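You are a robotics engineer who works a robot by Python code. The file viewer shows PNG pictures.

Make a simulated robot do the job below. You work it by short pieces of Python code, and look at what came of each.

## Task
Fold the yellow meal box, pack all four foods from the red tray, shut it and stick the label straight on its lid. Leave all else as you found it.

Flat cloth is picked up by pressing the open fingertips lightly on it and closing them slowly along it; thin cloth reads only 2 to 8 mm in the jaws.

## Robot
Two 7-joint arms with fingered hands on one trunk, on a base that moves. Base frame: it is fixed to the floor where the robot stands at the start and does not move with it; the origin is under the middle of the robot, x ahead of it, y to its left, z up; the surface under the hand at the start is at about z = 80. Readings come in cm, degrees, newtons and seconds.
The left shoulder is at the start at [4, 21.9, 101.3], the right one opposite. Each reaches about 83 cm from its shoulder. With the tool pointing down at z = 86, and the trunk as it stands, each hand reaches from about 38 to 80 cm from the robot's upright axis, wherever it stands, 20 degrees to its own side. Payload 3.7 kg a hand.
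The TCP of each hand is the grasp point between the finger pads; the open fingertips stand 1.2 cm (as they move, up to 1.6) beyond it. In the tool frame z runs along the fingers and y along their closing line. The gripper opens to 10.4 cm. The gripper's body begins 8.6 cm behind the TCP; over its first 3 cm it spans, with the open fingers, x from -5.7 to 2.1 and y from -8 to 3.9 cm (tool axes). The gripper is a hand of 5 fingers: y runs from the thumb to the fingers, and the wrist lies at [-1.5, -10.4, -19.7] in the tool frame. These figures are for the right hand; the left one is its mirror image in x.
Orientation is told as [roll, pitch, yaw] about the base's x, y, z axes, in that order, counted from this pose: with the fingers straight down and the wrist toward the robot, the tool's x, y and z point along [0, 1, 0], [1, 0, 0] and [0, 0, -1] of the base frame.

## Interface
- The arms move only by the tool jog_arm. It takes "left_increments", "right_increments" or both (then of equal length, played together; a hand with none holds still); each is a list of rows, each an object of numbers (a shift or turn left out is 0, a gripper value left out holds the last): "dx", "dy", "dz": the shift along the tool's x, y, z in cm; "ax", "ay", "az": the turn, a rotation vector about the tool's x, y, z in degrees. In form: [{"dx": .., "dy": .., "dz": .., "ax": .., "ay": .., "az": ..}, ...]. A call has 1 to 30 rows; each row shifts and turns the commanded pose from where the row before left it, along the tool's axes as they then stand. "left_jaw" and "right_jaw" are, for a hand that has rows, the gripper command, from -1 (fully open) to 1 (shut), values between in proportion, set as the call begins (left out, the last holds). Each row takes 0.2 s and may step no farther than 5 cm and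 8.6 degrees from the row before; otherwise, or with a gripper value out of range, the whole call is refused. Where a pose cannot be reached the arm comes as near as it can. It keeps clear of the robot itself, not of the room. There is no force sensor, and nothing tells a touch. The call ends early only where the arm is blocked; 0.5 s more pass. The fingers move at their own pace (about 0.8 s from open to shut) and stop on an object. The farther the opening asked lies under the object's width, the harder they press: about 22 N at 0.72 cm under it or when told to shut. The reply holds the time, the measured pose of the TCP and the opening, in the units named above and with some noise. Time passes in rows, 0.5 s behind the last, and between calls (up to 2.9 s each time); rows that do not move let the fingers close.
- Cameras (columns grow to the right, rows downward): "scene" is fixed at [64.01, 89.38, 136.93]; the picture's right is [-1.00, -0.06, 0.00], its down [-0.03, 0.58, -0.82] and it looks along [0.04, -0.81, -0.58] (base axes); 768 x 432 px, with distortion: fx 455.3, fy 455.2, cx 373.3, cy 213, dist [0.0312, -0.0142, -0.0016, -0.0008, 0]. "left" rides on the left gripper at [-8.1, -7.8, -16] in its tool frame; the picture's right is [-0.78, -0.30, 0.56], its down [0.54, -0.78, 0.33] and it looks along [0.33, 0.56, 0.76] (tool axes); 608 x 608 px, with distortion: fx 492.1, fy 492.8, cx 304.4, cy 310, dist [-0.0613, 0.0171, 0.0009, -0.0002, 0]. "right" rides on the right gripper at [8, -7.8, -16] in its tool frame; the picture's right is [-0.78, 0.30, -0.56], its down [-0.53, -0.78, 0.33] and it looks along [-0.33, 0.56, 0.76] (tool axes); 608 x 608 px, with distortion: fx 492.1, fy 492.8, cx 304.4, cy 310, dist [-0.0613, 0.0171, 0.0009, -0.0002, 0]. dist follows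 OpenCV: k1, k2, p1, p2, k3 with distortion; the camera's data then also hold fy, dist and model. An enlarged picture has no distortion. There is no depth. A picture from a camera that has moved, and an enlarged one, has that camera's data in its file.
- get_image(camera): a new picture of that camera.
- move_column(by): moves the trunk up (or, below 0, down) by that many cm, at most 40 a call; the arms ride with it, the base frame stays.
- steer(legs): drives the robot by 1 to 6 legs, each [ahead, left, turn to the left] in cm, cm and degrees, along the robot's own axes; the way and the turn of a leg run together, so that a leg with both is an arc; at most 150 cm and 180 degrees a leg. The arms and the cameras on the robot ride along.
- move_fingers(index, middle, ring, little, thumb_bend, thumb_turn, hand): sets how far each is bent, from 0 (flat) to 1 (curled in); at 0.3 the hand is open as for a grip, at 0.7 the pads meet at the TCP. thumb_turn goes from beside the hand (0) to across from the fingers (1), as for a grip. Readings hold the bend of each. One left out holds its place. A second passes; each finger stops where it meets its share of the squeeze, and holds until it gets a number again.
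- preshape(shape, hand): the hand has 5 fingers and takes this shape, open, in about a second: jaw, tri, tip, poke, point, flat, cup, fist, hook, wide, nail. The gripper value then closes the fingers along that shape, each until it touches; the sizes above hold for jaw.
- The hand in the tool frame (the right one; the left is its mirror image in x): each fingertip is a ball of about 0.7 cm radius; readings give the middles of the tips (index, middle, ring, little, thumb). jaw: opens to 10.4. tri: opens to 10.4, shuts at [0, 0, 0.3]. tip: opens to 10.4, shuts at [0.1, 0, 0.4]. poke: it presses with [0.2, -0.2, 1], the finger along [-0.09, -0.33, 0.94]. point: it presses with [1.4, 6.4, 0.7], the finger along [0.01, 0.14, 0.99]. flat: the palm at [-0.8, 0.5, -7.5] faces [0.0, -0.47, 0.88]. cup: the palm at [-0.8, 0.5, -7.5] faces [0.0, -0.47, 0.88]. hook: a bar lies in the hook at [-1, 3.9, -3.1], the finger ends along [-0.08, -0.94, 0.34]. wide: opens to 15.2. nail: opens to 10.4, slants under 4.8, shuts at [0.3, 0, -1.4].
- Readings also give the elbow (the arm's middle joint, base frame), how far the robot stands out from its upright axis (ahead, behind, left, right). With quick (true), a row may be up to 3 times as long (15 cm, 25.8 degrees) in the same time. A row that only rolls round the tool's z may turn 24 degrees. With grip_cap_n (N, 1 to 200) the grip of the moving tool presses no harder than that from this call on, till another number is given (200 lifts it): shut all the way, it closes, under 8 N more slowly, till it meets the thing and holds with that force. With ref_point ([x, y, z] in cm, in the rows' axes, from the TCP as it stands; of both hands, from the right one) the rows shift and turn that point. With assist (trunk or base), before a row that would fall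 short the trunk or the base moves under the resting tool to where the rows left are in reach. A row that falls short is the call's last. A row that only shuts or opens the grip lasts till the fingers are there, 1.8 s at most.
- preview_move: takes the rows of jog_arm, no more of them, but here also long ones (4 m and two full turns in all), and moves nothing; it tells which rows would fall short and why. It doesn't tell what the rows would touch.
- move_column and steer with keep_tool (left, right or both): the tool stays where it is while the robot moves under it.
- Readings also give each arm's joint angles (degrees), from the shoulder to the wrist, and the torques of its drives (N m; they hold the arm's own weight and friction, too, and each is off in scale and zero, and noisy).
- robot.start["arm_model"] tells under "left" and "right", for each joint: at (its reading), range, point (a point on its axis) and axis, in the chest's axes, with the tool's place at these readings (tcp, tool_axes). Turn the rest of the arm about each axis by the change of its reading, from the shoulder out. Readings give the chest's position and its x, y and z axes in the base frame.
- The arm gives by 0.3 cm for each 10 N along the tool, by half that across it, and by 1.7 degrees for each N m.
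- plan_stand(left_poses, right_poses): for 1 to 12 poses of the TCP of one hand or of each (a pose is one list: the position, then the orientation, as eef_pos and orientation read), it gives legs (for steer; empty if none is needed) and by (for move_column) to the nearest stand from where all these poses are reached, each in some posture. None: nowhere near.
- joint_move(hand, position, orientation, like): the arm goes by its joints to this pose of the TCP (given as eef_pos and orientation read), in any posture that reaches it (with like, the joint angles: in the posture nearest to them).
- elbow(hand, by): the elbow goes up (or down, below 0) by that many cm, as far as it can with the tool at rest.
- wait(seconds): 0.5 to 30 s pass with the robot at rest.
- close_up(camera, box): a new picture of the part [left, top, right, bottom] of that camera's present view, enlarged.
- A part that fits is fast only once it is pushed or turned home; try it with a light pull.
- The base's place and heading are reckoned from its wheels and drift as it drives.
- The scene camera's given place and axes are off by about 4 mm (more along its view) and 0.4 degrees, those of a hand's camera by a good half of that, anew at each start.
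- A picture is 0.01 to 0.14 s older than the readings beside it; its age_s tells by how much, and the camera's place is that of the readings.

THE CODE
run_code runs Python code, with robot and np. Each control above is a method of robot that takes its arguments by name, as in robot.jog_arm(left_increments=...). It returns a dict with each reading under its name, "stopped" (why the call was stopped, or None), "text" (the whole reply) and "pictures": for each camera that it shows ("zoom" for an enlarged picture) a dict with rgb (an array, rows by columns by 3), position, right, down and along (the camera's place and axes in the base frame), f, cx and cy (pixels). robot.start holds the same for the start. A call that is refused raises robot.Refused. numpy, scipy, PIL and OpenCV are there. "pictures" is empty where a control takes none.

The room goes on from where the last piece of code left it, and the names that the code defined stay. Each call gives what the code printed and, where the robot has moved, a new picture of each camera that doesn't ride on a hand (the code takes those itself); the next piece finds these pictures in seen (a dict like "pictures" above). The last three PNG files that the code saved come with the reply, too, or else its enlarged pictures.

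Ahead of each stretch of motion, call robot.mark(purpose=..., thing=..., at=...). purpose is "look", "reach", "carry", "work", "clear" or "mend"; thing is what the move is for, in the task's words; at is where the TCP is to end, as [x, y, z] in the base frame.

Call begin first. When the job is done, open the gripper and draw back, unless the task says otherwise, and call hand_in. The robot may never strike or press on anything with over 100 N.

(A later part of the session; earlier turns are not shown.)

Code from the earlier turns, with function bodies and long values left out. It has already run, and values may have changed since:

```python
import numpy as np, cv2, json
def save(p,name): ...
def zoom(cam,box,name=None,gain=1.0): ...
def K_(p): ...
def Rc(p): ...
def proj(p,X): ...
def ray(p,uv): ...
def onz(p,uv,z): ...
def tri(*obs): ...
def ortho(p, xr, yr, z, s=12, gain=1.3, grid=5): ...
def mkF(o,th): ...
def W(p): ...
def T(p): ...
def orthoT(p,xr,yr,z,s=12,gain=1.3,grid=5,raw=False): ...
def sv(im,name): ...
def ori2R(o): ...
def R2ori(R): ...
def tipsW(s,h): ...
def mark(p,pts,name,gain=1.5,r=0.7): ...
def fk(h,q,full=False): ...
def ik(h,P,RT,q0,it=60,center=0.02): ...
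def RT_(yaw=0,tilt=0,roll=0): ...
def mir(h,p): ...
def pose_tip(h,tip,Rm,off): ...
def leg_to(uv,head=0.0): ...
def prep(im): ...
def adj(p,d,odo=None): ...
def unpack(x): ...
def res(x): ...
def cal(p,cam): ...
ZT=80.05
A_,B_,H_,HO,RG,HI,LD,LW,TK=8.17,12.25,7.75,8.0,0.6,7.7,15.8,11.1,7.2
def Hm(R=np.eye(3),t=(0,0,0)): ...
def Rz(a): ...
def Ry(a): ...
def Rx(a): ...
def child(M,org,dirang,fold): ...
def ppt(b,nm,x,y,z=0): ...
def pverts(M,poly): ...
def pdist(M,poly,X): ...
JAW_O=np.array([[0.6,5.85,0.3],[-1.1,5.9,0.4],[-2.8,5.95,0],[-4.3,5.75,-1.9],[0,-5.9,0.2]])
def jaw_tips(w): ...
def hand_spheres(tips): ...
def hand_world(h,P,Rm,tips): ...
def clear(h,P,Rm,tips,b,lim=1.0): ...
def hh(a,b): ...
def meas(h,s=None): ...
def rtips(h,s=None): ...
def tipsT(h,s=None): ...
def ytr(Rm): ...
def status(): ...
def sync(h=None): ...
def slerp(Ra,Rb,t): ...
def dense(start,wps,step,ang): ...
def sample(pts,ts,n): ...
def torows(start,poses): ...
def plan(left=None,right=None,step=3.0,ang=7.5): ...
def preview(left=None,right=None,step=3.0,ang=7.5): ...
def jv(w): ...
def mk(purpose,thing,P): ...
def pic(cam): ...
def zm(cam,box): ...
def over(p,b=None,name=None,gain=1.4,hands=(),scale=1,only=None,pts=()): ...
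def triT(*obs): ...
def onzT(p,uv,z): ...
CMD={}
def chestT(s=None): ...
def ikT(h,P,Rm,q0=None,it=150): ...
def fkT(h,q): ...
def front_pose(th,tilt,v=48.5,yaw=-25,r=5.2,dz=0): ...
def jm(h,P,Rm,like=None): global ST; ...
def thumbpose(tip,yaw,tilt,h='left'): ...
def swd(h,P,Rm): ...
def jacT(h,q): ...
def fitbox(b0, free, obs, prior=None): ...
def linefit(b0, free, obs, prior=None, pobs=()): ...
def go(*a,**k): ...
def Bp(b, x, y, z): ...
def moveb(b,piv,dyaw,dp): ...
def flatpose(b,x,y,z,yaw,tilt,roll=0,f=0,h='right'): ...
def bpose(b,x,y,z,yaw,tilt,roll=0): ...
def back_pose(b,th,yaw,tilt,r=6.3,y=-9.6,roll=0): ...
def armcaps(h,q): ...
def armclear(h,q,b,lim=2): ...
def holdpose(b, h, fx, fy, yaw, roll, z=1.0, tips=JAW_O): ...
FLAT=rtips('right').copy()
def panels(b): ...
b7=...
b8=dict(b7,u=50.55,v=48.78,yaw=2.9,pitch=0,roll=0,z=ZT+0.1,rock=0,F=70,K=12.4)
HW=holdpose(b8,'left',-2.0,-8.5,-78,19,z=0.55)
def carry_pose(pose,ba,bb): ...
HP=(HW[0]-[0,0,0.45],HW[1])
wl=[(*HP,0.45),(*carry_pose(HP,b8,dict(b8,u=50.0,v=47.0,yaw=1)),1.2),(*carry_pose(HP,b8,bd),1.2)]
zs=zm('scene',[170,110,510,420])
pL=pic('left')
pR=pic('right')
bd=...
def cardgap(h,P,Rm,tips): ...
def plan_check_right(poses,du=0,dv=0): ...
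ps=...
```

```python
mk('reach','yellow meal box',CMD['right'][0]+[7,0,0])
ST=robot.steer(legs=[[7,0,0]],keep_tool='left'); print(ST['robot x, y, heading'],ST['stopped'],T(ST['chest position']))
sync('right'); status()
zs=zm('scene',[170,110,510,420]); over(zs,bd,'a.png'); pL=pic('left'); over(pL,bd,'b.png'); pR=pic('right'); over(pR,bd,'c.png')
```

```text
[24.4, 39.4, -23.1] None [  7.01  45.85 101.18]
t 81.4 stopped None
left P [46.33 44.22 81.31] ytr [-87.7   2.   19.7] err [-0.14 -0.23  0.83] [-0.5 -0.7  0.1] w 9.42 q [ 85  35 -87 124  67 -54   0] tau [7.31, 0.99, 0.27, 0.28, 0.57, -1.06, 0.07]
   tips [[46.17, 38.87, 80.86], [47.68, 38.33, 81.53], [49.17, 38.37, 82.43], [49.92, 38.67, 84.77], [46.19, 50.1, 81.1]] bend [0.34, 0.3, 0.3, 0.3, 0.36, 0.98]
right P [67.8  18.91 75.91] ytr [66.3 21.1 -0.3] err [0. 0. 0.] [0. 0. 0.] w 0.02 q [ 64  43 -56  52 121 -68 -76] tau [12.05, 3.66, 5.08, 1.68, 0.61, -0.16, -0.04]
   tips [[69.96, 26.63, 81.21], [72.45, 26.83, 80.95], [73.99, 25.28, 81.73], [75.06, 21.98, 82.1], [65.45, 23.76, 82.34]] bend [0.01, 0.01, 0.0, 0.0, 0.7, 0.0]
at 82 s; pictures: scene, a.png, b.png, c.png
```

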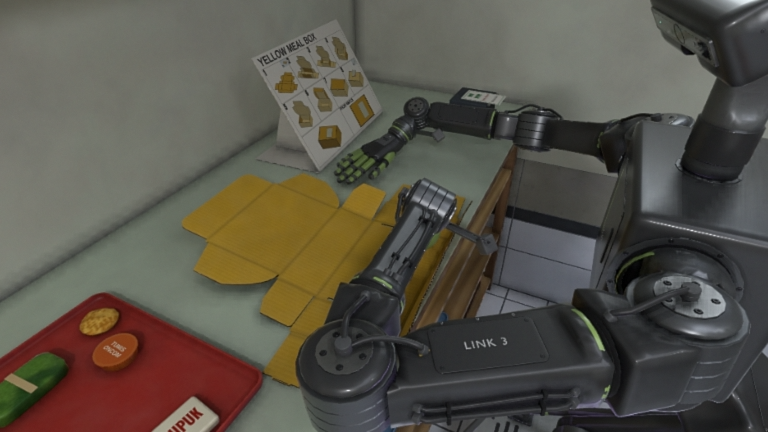

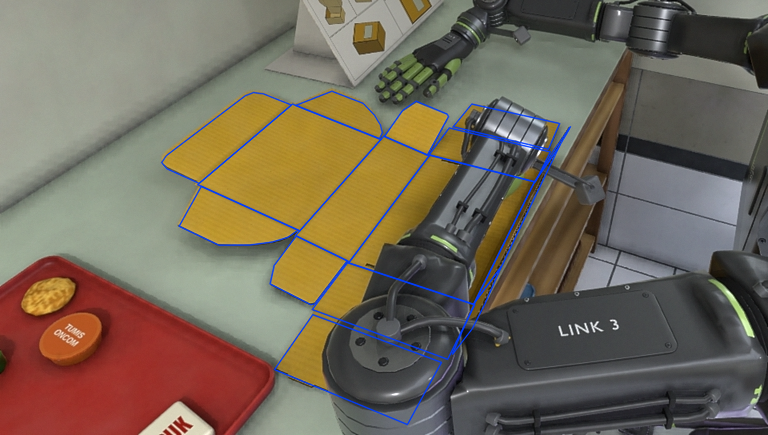

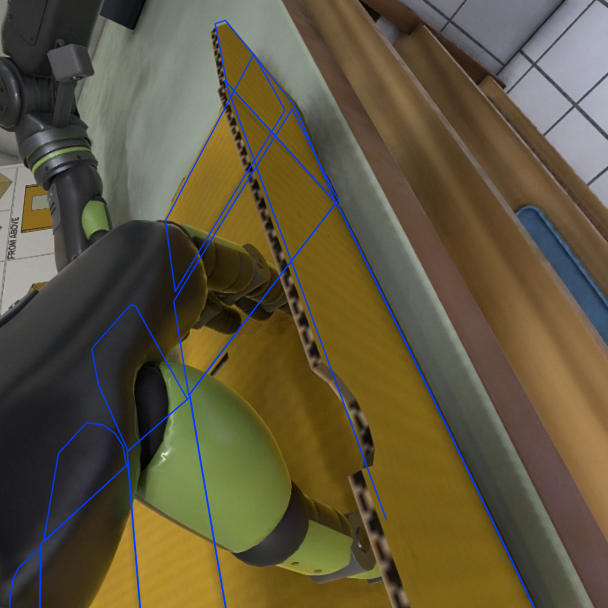

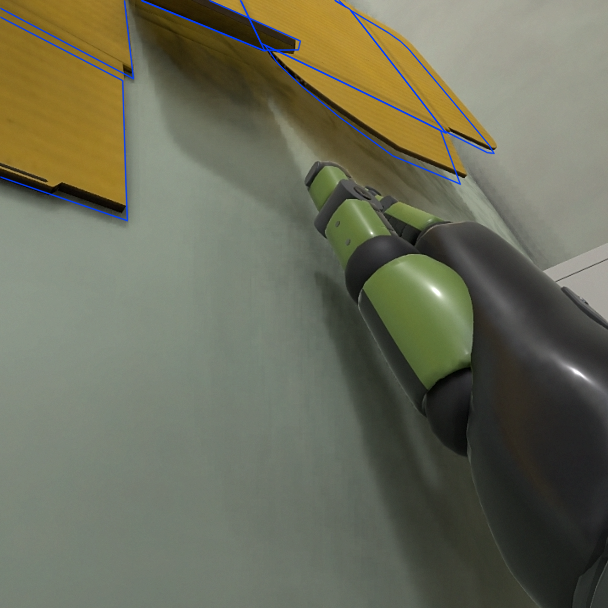

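```python
sync('left'); PL_,RL_=CMD['left']; RL_=RT_(-87.7,1.3,19.3); PL_=np.array([PL_[0],PL_[1],80.15])
q=np.array(ST['left_joint angles'])
for th in [110,120,130,140]: print(th,armclear('left',q,dict(bd,K=th),3))
print(T(ST['left_elbow']))
wr=[(*flatpose(bd,15.5,-19,2.3,69,22.5,f=4),2.5),(*flatpose(bd,15.5,-14,2.3,70,23,f=4),2.0),(*flatpose(bd,15.4,-9.3,2.5,71,23,f=4),1.5)]
wl=[(PL_,RL_,0.5),(PL_-[0,0,0.01],RL_,0.002)]
mk('reach','yellow meal box',wr[-1][0])
go(wl,wr)
b=dict(bd,K=24)
zs=zm('scene',[170,110,510,420]); over(zs,b,'a.png'); pL=pic('left'); over(pL,b,'b.png'); pR=pic('right'); over(pR,b,'c.png')
```

```text
110 {}
120 {'L': 1.5, 'T': 1.1, 'dL': 2.0}
130 {'L': -1.6, 'T': -3.5, 'dL': -0.8}
140 {'L': -0.7, 'T': -1.9, 'dL': -0.1}
[38.19 84.69 99.05]
t 84.6 stopped None
left P [46.24 44.15 81.38] ytr [-87.3   2.1  19.9] err [-0.09 -0.07  1.24] [-0.8 -0.6  0.1] w 8.98 q [ 85  35 -86 124  66 -54   1] tau [3.58, 0.57, -2.81, -0.51, 0.33, -1.2, -0.18]
   tips [[45.96, 39.26, 80.87], [47.64, 38.26, 81.61], [49.11, 38.32, 82.52], [49.86, 38.63, 84.86], [45.97, 49.75, 81.0]] bend [0.37, 0.3, 0.3, 0.3, 0.38, 0.98]
right P [69.05 35.99 75.98] ytr [73.7 23.2  0.5] err [ 0.02  0.17 -0.01] [0.3 0.4 0.3] w 0.02 q [ 66  28 -60  54 116 -60 -68] tau [13.84, 1.19, 5.47, 2.56, 0.77, -0.2, -0.01]
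   tips [[70.12, 43.76, 81.56], [72.65, 44.25, 81.33], [74.38, 42.88, 82.06], [75.87, 39.73, 82.31], [66.11, 40.24, 82.59]] bend [0.02, 0.01, 0.0, 0.0, 0.7, 0.0]
at 85 s; pictures: scene, a.png, b.png, c.png
```

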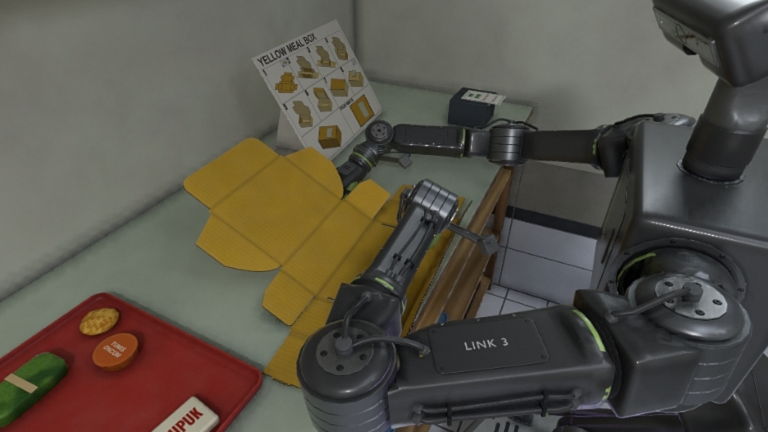

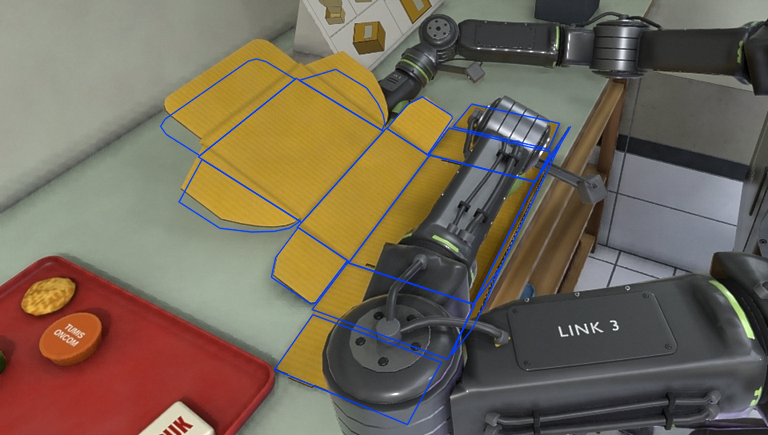

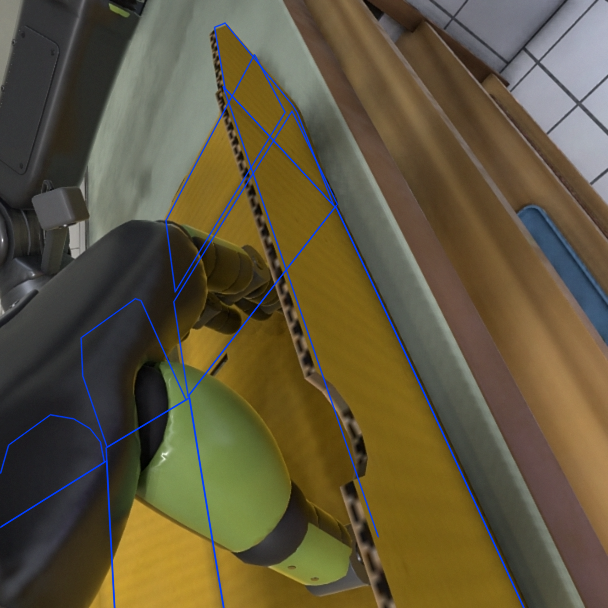

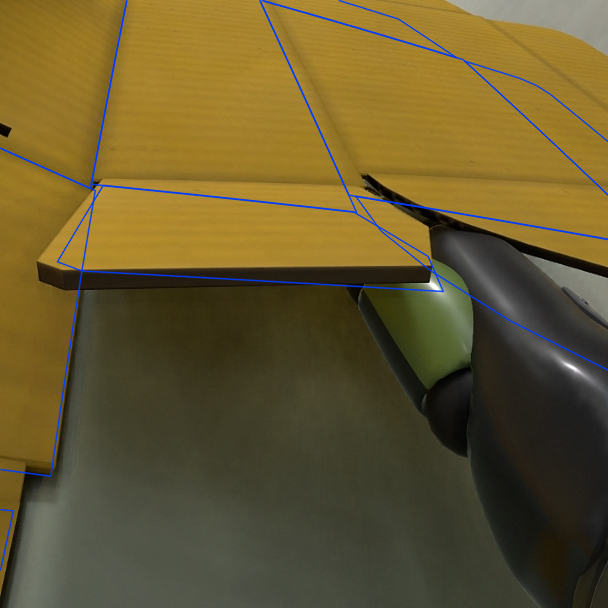

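```python
seq=[(35,73,23,7.7),(50,76,22,8.2),(70,80,20,8.8),(90,83,18,9.2),(110,85,17,9.3)]
wr=[back_pose(bd,th,yaw,tilt,r=r,y=-9.0) for th,yaw,tilt,r in seq]
mk('work','yellow meal box',wr[-1][0])
go(None,wr,step=1.4)
b=dict(bd,K=106,L=5)
zs=zm('scene',[200,10,600,400]); over(zs,b,'a.png'); pL=pic('left'); over(pL,b,'b.png'); pR=pic('right'); over(pR,b,'c.png')
```

```text
t 88.0 stopped None
left P [46.27 44.26 81.65] ytr [-87.3   2.6  20. ] err [-0.06  0.04  1.51] [-1.2 -0.7 -0. ] w 9.13 q [ 85  35 -86 124  66 -54   0] tau [3.13, 0.43, -3.45, -1.16, 0.09, -1.48, -0.14]
   tips [[46.03, 39.22, 81.22], [47.64, 38.37, 81.93], [49.12, 38.43, 82.84], [49.86, 38.75, 85.18], [46.04, 49.88, 81.28]] bend [0.37, 0.3, 0.3, 0.3, 0.38, 0.98]
right P [60.79 36.08 83.21] ytr [86.6 17.1  1.1] err [0.4  0.17 0.2 ] [ 0.2  1.  -0.7] w 0.02 q [ 71  37 -62  75 116 -70 -57] tau [9.93, 0.28, 3.94, 3.54, 0.96, -1.75, -0.6]
   tips [[60.26, 44.4, 87.9], [62.52, 45.44, 87.57], [64.53, 44.57, 88.36], [66.69, 41.88, 88.86], [58.08, 40.55, 89.49]] bend [0.02, 0.01, 0.0, 0.0, 0.72, 0.0]
at 89 s; pictures: scene, a.png, b.png, c.png
```

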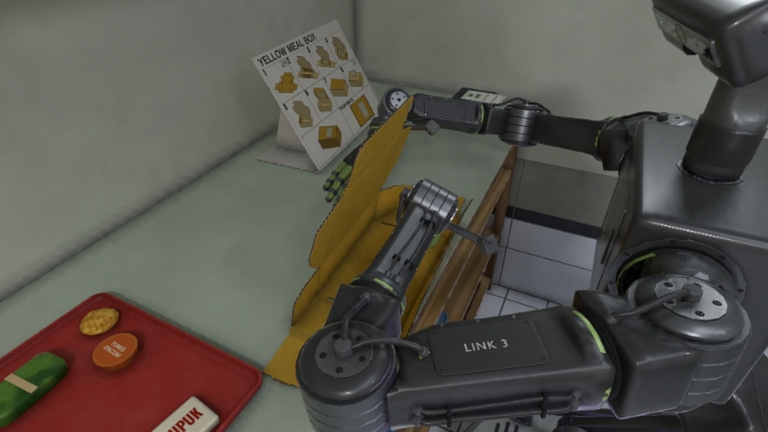

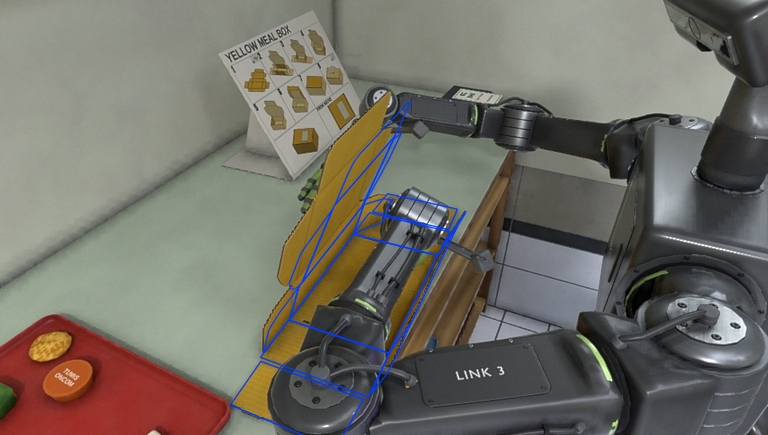

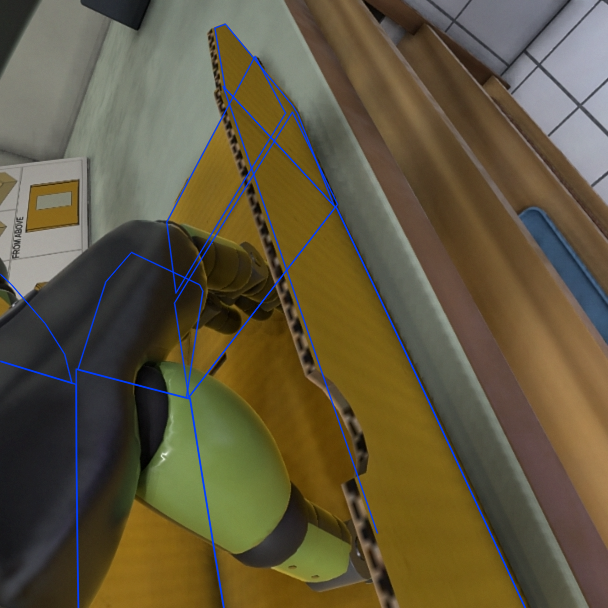

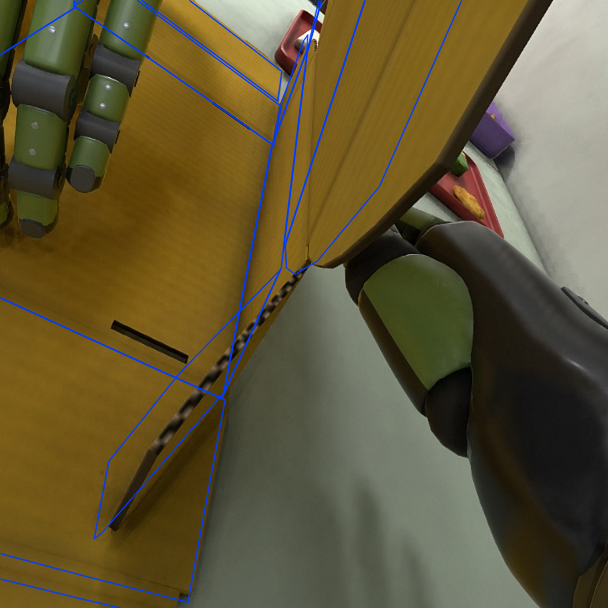

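```python
b9=linefit(dict(bd,K=98,L=5,eKR=25,rock=1,pitch=-1),['K','L','pitch','eKR','dR','u'],[(pR,'K',(H_,-12),(H_,12),[(309,100),(309,220)]),(pR,'eKR',(0,7.65),(5.3,7.25),[(290,283),(200,388)])],pobs=[
 (pR,'floor',A_,-B_,(225,398)),(pR,'K',H_,-12.05,(308,262)),(pR,'eKR',7.75,6.1,(113,527)),(pR,'dR',7,6.9,(440,168)),(pR,'oR',HO,8.3,(186,598)),(zs,'eKL',7.75,-6.1,(264,325)),(zs,'dL',7,-6.9,(279,283)),(zs,'dL',7,-12.8,(283,246))],prior=dict(u=0.3))
over(zs,b9,'a.png'); over(pR,b9,'c.png')
print(clear('right',*meas('right'),rtips('right'),b9,1.5),clear('left',*meas('left'),rtips('left'),b9,8))
```

```text
{'K': 100.28, 'L': 2.81, 'pitch': -0.92, 'eKR': 23.48, 'dR': 3.66, 'u': 50.27} res cm [-0.27  0.12  0.   -0.03 -0.03 -0.12 -0.18  0.21  0.65 -1.52 -0.07  0.35  0.13  0.06  0.15  0.21 -0.03 -0.9   0.2  -0.43]
{'K': ('thumb_tip', 0.8), 'eKR': ('thumb_m', 1.3), 'L': ('thumb_tip', 0.3), 'dR': ('thumb_m', 0.5)} {'floor': ('index_tip', 0.2), 'F': ('palm', 1.5), 'K': ('little_tip', 7.1), 'eFL': ('wrist', 7.8), 'eFR': ('index_m', 3.6), 'eKR': ('little_tip', 7.2), 'L': ('wrist', 6.3), 'T': ('wrist', 6.3), 'dL': ('wrist', 7.0), 'dR': ('little_m', 7.2), 'oR': ('middle_tip', 1.8), 'table': ('index_tip', 0.5)}
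at 89 s; pictures: a.png, c.png
```

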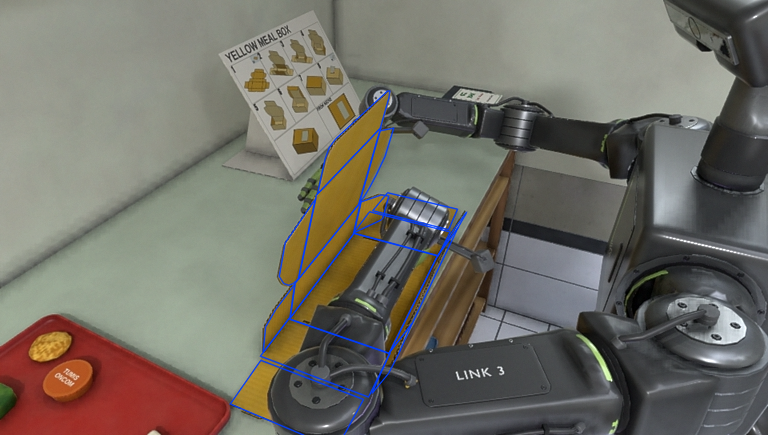

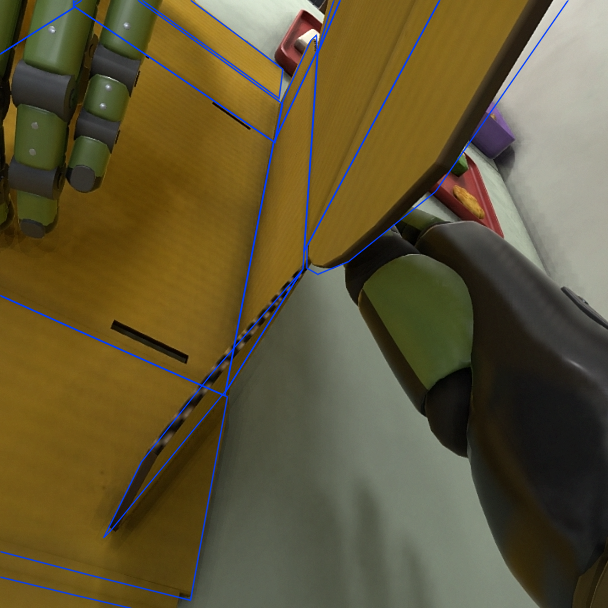

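```python
seq=[(122,85,16,9.0),(135,85,15,8.7)]
wr=[back_pose(bd,th,yaw,tilt,r=r,y=-9.0) for th,yaw,tilt,r in seq]
mk('work','yellow meal box',wr[-1][0])
go(None,wr,step=0.9)
b=dict(bd,K=122,L=3,eKR=5)
zs=zm('scene',[200,10,600,400]); over(zs,b,'a.png'); pL=pic('left'); over(pL,b,'b.png'); pR=pic('right'); over(pR,b,'c.png')
```

```text
STOPPED stopped in row 5 (left hand): the arm was blocked; the commanded pose is now the measured one
t 90.7 stopped stopped in row 5 (left hand): the arm was blocked; the commanded pose is now the measured one
left P [46.17 44.18 81.61] ytr [-87.2   2.9  19.4] err [-0.16 -0.04  1.47] [-1.5 -0.1 -0.1] w 9.06 q [ 84  36 -86 124  66 -54   1] tau [11.22, -0.29, 5.01, 0.72, -0.41, 0.55, 0.15]
   tips [[45.77, 39.47, 81.03], [47.53, 38.89, 81.84], [48.99, 39.05, 82.77], [49.82, 39.17, 84.93], [45.87, 49.63, 81.13]] bend [0.38, 0.35, 0.35, 0.36, 0.36, 0.97]
right P [57.52 35.62 81.92] ytr [86.3 15.8  3.1] err [0.32 0.06 1.02] [ 1.   3.  -1.1] w 0.02 q [ 69  42 -63  84 116 -68 -53] tau [10.22, 2.76, 5.39, 1.92, 0.33, -0.51, -0.5]
   tips [[57.07, 44.03, 86.44], [59.45, 45.06, 86.03], [61.48, 44.2, 86.76], [63.65, 41.5, 87.23], [54.05, 39.87, 87.86]] bend [0.01, 0.01, 0.0, 0.0, 0.71, 0.0]
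at 91 s; pictures: scene, a.png, b.png, c.png
```

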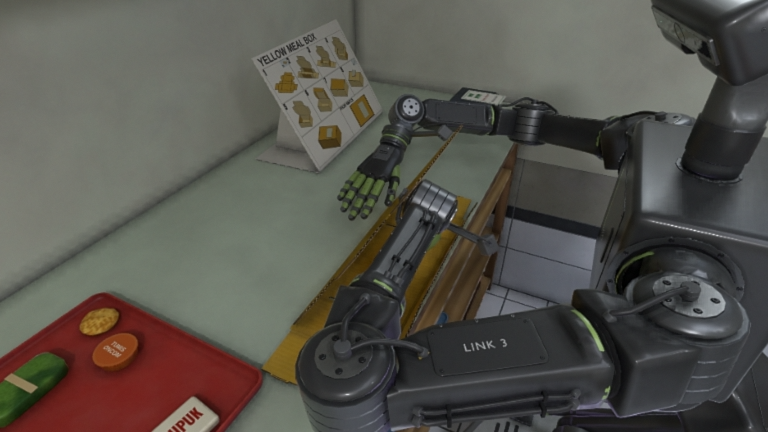

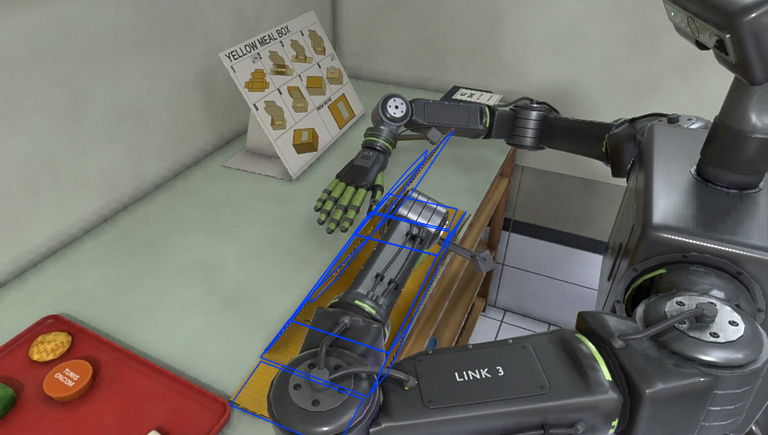

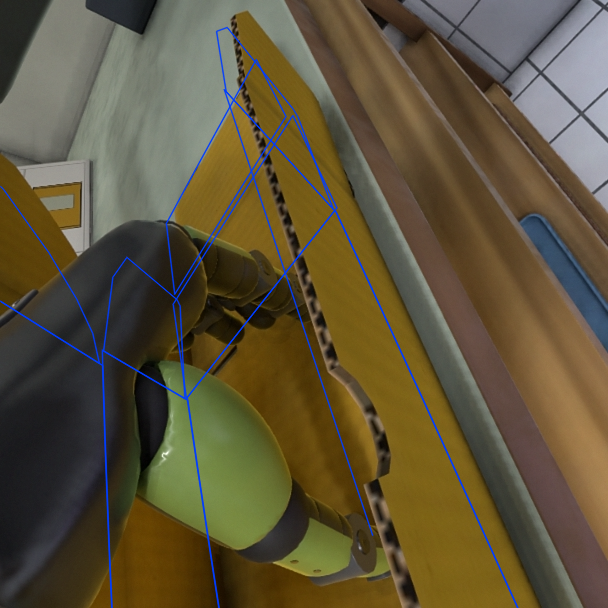

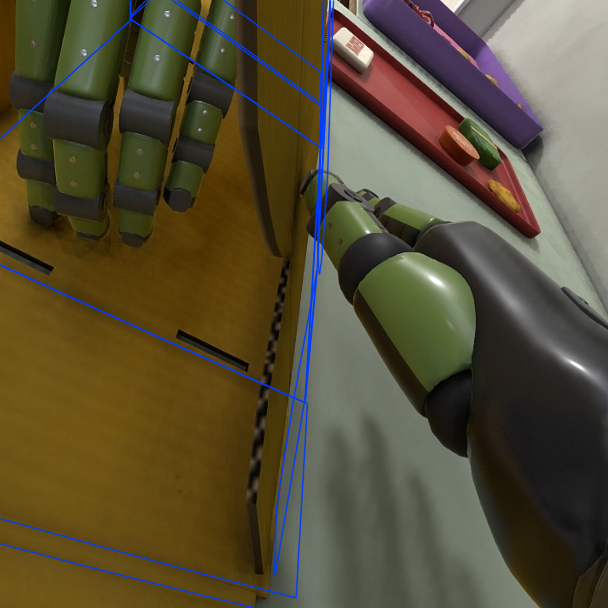

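```python
b10=linefit(dict(bd,K=122,L=3,eKR=10,dR=3,rock=1,pitch=-0.5),['K','L','eKR','dR','u','v','yaw','F','pitch'],[(pL,'F',(H_,-12),(H_,12),[(283,215),(327,355),(398,560)]),(pR,'eKR',(0,7.65),(5.3,7.25),[(283,275),(255,460)]),
   (pR,'floor',(-2.65,-11.68),(2.65,-11.68),[(213,350),(25,258)])],pobs=[
 (pR,'floor',2.65,-11.68,(178,334)),(pR,'floor',5.9,-11.68,(247,366)),(pR,'floor',-2.65,-11.68,(52,270)),(pR,'K',H_,-12.05,(288,258)),(pR,'eKR',7.75,.65,(259,572)),(pL,'eFR',7.75,-6.1,(243,12)),(zs,'iL',HI,-7.6,(230,403))],prior=dict(pitch=1,L=5,dR=5))
over(pL,b10,'a.png'); over(pR,b10,'c.png')
print(clear('right',*meas('right'),rtips('right'),b10,1.5),clear('left',*meas('left'),rtips('left'),b10,3))
z6=zm('scene',[380,110,480,240]); over(z6,None,'b.png')
```

```text
{'K': 123.75, 'L': 3.0, 'eKR': 1.35, 'dR': 3.0, 'u': 49.72, 'v': 48.83, 'yaw': 0.89, 'F': 69.25, 'pitch': -0.1} res cm [ 0.01 -0.04  0.    0.06 -0.06 -0.   -0.02  0.02 -0.03 -0.04 -0.    0.02  0.08 -0.   -0.09  0.05  0.02 -0.23 -0.13 -0.07  0.04]
{'K': ('thumb_tip', 0.4), 'eKR': ('thumb_m', 1.1), 'L': ('thumb_tip', 0.2), 'dR': ('thumb_m', 0.7)} {'floor': ('index_tip', 0.1), 'F': ('palm', 1.8), 'L': ('wrist', -2.9), 'T': ('wrist', -4.2), 'dL': ('wrist', -0.3), 'dR': ('little_p', 2.0), 'oR': ('middle_tip', 2.1), 'table': ('index_tip', 0.3)}
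at 91 s; pictures: a.png, c.png, b.png
```

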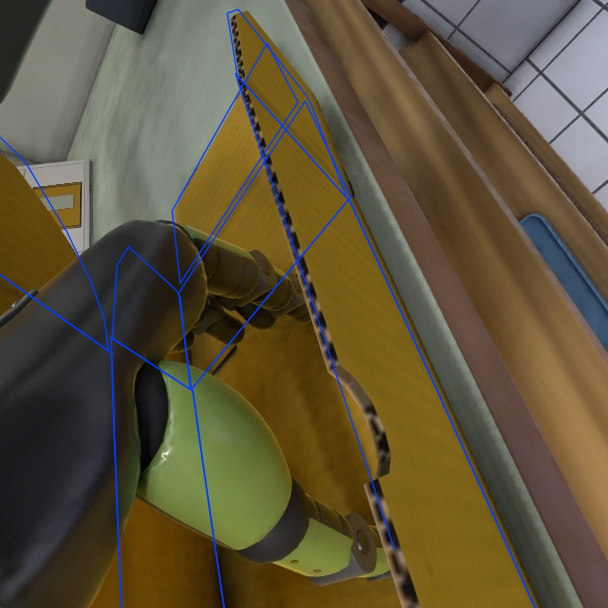

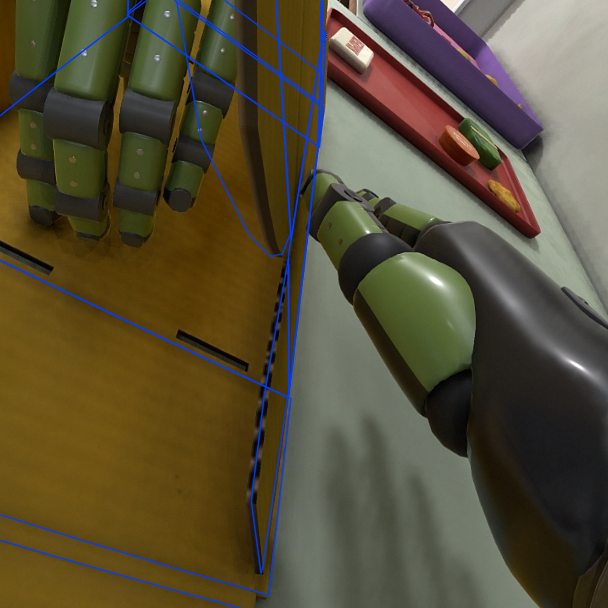

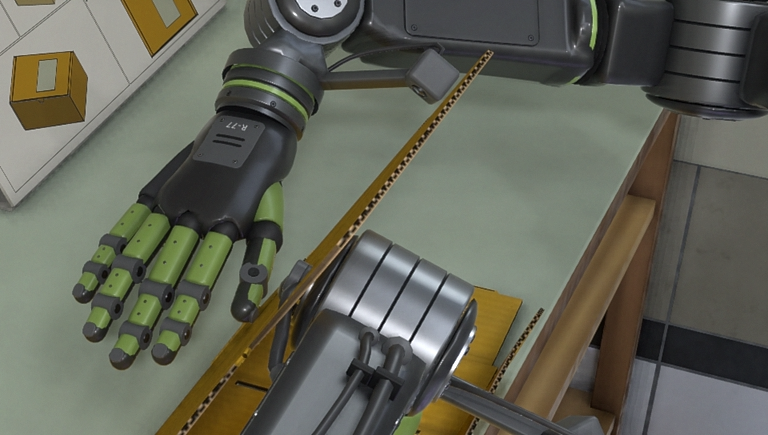

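```python
sync()
bd=dict(b10,rock=0,pitch=0,z=ZT+0.1)
P0,R0l=CMD['left']; piv=(tipsT('left')[0]+tipsT('left')[4])/2
RL_=RT_(-87.5,1.6,24.5); PL_=piv+RL_@R0l.T@(P0-piv)-[0,0,1.05]
print(clear('left',PL_+[0,0,0.8],RL_,rtips('left'),bd,2))
mk('work','yellow meal box',back_pose(bd,150,85,14,r=8.2,y=-9.0)[0])
go([(PL_,RL_)],None,step=0.5,ang=2,quiet=True)
wr=[back_pose(bd,th,yaw,tilt,r=r,y=-9.0) for th,yaw,tilt,r in [(138,85,15,8.5),(150,85,14,8.2)]]
print(CMD['right'][0],[w[0] for w in wr])
go(None,wr,step=0.9)
b=dict(bd,K=137,L=-10,eKR=-5)
pL=pic('left'); over(pL,b,'b.png'); pR=pic('right'); over(pR,b,'c.png'); z6=zm('scene',[280,110,520,400]); over(z6,b,'a.png')
```

```text
{'floor': ('index_tip', -0.3), 'F': ('palm', 1.0), 'L': ('wrist', -1.2), 'T': ('wrist', -2.5), 'dL': ('wrist', 1.1), 'oR': ('middle_tip', 1.9), 'table': ('index_tip', -0.1)}
[57.52 35.62 81.92] [array([56.07, 35.43, 80.46]), array([55.13, 35.31, 79.06])]
t 93.3 stopped None
left P [45.81 44.2  81.32] ytr [-87.    2.1  25. ] err [-0.31  0.03  0.74] [-0.4 -0.5  0.3] w 9.32 q [ 83  35 -87 128  57 -56   5] tau [6.18, 1.05, -0.38, -0.9, 0.32, -0.9, 0.03]
   tips [[45.75, 38.8, 80.89], [47.2, 38.91, 81.59], [48.56, 39.07, 82.66], [49.18, 39.17, 84.9], [45.81, 49.69, 80.9]] bend [0.35, 0.35, 0.35, 0.36, 0.34, 0.98]
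right P [55.18 35.43 79.6 ] ytr [85.6 15.3  0.1] err [0.06 0.12 0.54] [ 1.3 -0.  -0.3] w 0.02 q [ 65  46 -64  92 112 -62 -52] tau [5.92, 2.25, 1.58, 1.53, -0.54, -1.67, -0.83]
   tips [[54.75, 43.92, 84.14], [57.01, 44.91, 83.68], [58.99, 44.03, 84.53], [61.1, 41.32, 85.14], [52.79, 40.25, 86.03]] bend [0.01, 0.01, 0.0, 0.0, 0.74, 0.0]
at 93 s; pictures: scene, b.png, c.png, a.png
```

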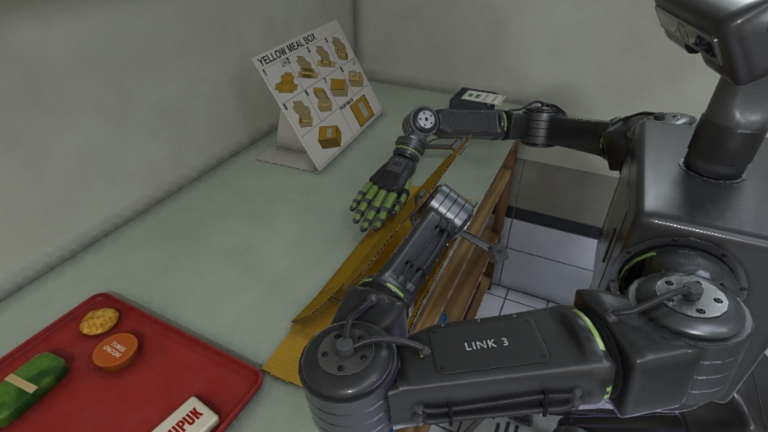

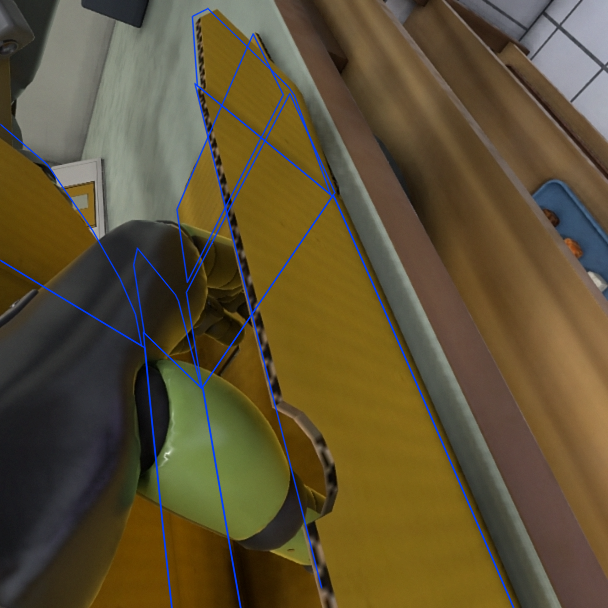

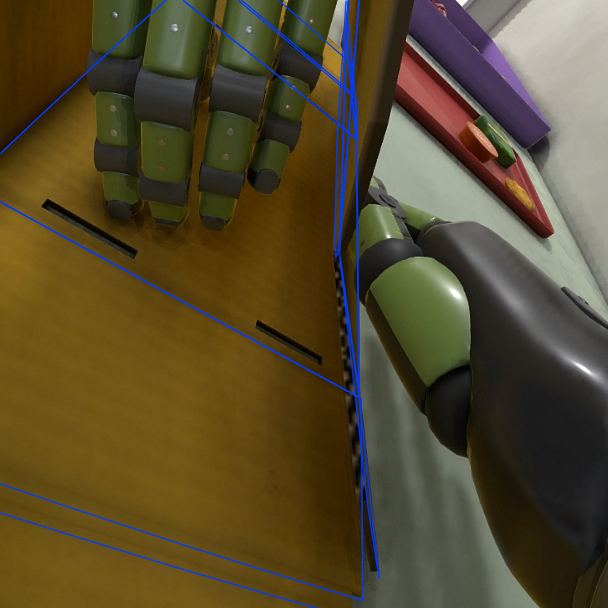

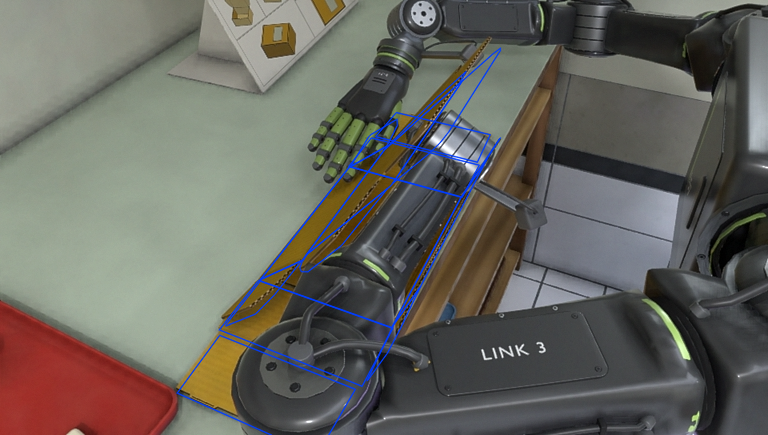

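```python
wr=[(*back_pose(bd,th,yaw,tilt,r=r,y=-9.0),1.8) for th,yaw,tilt,r in [(130,85,15,8.4),(105,84,16,8.6),(80,82,17,8.6),(60,80,17,8.6)]]
wr+=[(*flatpose(bd,14.5,-25,9.5,78,12,f=4),3.0)]
print([ (clear('right',P,Rm,FLAT,dict(bd,K=72,eKR=10),0.8),swd('right',P,Rm),cardgap('right',P,Rm,FLAT)) for P,Rm in plan(None,wr)['right'][-7:]])
mk('clear','yellow meal box',wr[-1][0])
go(None,wr)
b=dict(bd,K=72,L=-4,eKR=5)
pL=pic('left'); pR=pic('right'); over(pR,b,'c.png'); zs=zm('scene',[170,20,530,400]); over(zs,b,'a.png')
```

```text
[({}, 54.8, 12.6), ({}, 55.5, 11.6), ({}, 55.9, 10.7), ({}, 56.5, 10.0), ({}, 57.2, 9.0), ({}, 58.1, 7.8), ({}, 59.1, 7.4)]
t 96.6 stopped None
left P [45.77 44.15 81.27] ytr [-87.5   2.2  25.2] err [-0.35 -0.02  0.69] [-0.5 -0.7 -0.2] w 9.22 q [ 83  35 -87 128  57 -55   4] tau [7.14, 0.8, -0.14, -1.41, -0.08, -1.12, 0.05]
   tips [[45.74, 38.92, 80.89], [47.13, 39.01, 81.52], [48.46, 39.0, 82.63], [49.08, 39.09, 84.87], [46.01, 49.55, 80.93]] bend [0.35, 0.36, 0.35, 0.36, 0.34, 0.99]
right P [67.77 18.91 83.74] ytr [79.4 12.1 -0.8] err [0.04 0.02 0.01] [-0.  -0.8  0.5] w 0.02 q [ 80  36 -62  39 115 -87 -78] tau [12.82, 1.01, 3.82, 1.49, 0.54, -0.05, 0.0]
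   tips [[68.23, 27.7, 87.58], [70.62, 28.23, 87.19], [72.46, 27.31, 88.21], [74.26, 24.43, 89.01], [64.55, 24.04, 89.52]] bend [0.02, 0.02, 0.0, 0.0, 0.7, 0.0]
at 97 s; pictures: scene, c.png, a.png
```

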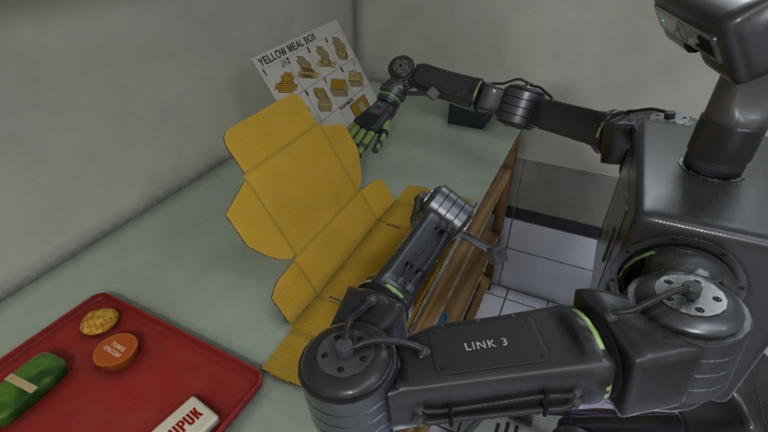

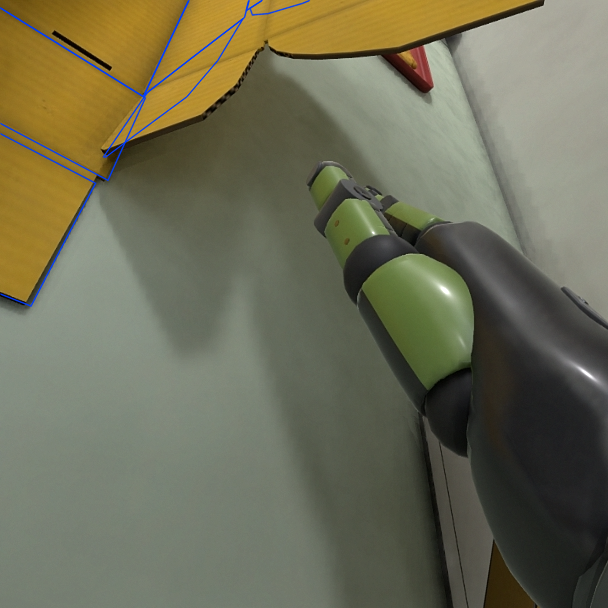

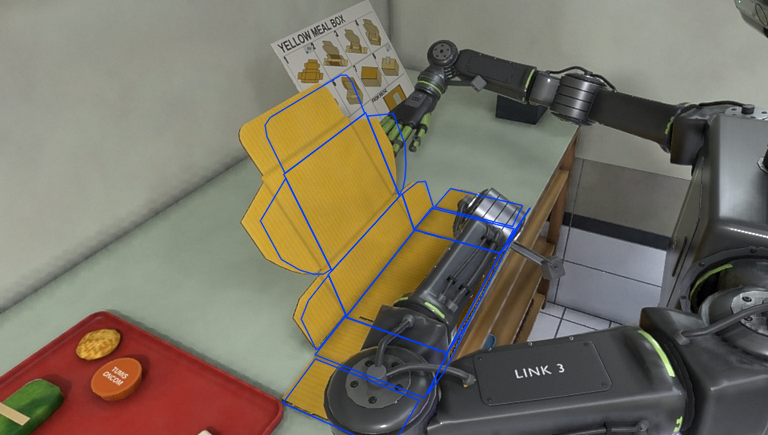

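```python
over(zs,None,'b.png')
b11=linefit(dict(bd,K=63,L=-4,eKR=5,eKL=0),['K','L','eKR','eKL','dR','dL','u','v','yaw'],[],pobs=[
 (pR,'floor',2.65,-11.68,(53,35)),(pR,'floor',5.9,-11.68,(111,66)),(pR,'K',H_,-12.05,(265,46)),(pR,'eKR',7.75,6.1,(203,119)),(pR,'eKR',7.75,.65,(106,152)),(pR,'iR',HI,7.6,(28,302)),(pR,'dR',7,6.9,(398,52)),(pR,'dR',7,12.8,(542,3)),
 (zs,'iL',HI,-7.6,(284,400)),(zs,'dL',7,-12.8,(240,221)),(zs,'dL',7,-6.9,(262,255)),(zs,'eKL',7.75,-6.1,(292,317)),(zs,'L',LD,LW,(262,178))],prior=dict(L=8,dR=5,dL=5))
over(zs,b11,'a.png'); over(pR,b11,'c.png')
```

```text
{'K': 59.25, 'L': -0.05, 'eKR': 6.91, 'eKL': 0.7, 'dR': -0.14, 'dL': -0.72, 'u': 49.94, 'v': 48.82, 'yaw': 0.19} res cm [ 0.1   0.03 -0.05  0.26 -0.17  0.14  0.05 -0.11 -0.03  0.11 -0.06  0.17 -0.09  0.02 -0.05 -0.01 -0.61  0.04 -0.05  0.2   0.34  0.55 -0.   -0.03  0.   -0.  ]
at 97 s; pictures: b.png, a.png, c.png
```

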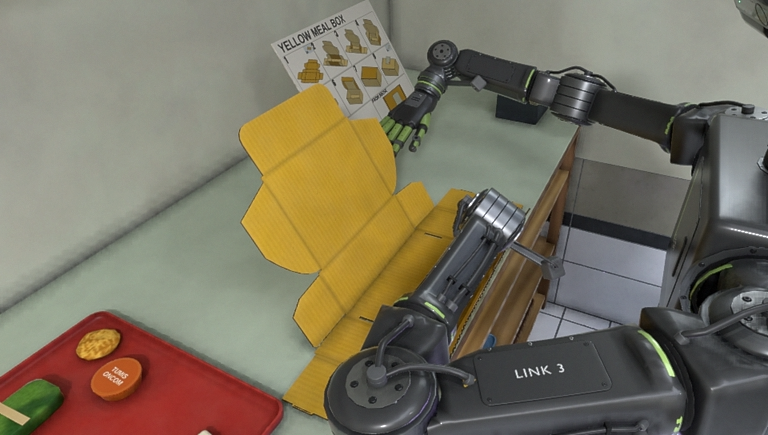

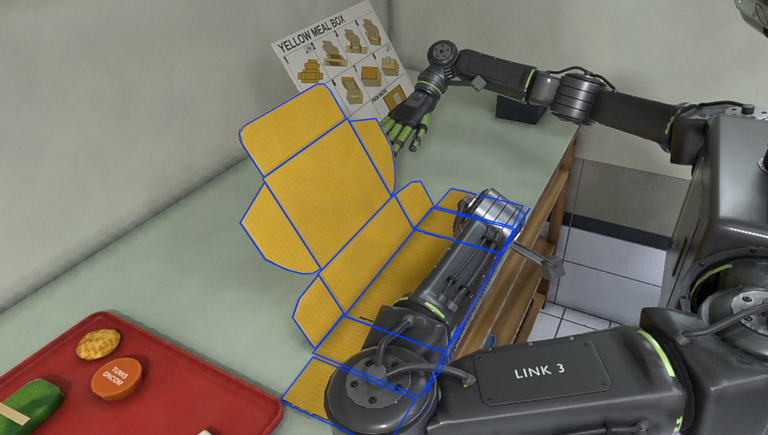

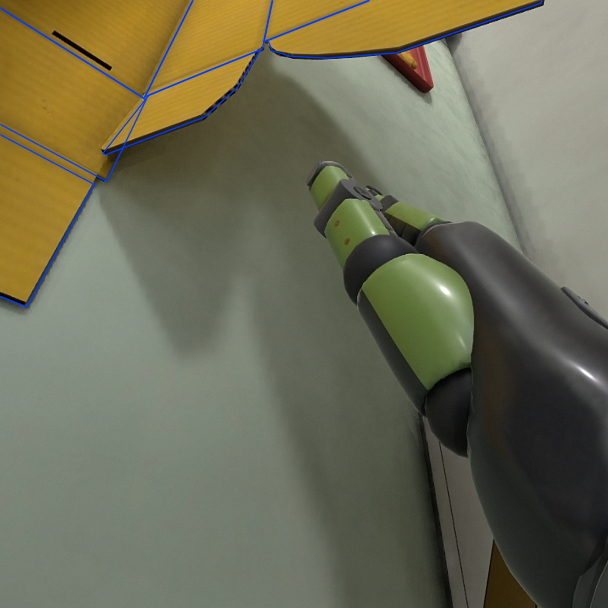

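```python
pR0=pR; zs0=zs
ST=robot.wait(seconds=10)
pR=pic('right'); zs=zm('scene',[170,20,530,400]); over(zs,b11,'a.png'); over(pR,b11,'c.png')
pL=pic('left'); over(pL,b11,'b.png',only=['F','eFR'])
status()
```

```text
t 106.6 stopped None
left P [45.8  44.15 81.26] ytr [-87.4   2.2  25.2] err [-0.32 -0.02  0.68] [-0.5 -0.7 -0.1] w 9.14 q [ 83  35 -87 128  57 -56   4] tau [6.56, 1.51, -0.25, -1.1, -0.01, -1.05, -0.01]
   tips [[45.61, 38.87, 80.89], [47.17, 39.02, 81.51], [48.5, 39.01, 82.62], [49.12, 39.1, 84.86], [46.03, 49.55, 80.92]] bend [0.35, 0.35, 0.35, 0.36, 0.35, 0.99]
right P [67.78 18.96 83.73] ytr [79.4 12.  -0.8] err [ 0.05  0.07 -0.  ] [-0.1 -0.8  0.5] w 0.02 q [ 80  36 -62  40 115 -87 -78] tau [13.19, 1.55, 4.23, 0.98, 0.62, -0.2, -0.1]
   tips [[68.24, 27.75, 87.55], [70.66, 28.36, 87.38], [72.48, 27.37, 88.19], [74.28, 24.49, 88.99], [64.56, 24.1, 89.5]] bend [0.02, 0.01, 0.0, 0.0, 0.7, 0.0]
at 107 s; pictures: scene, a.png, c.png, b.png
```

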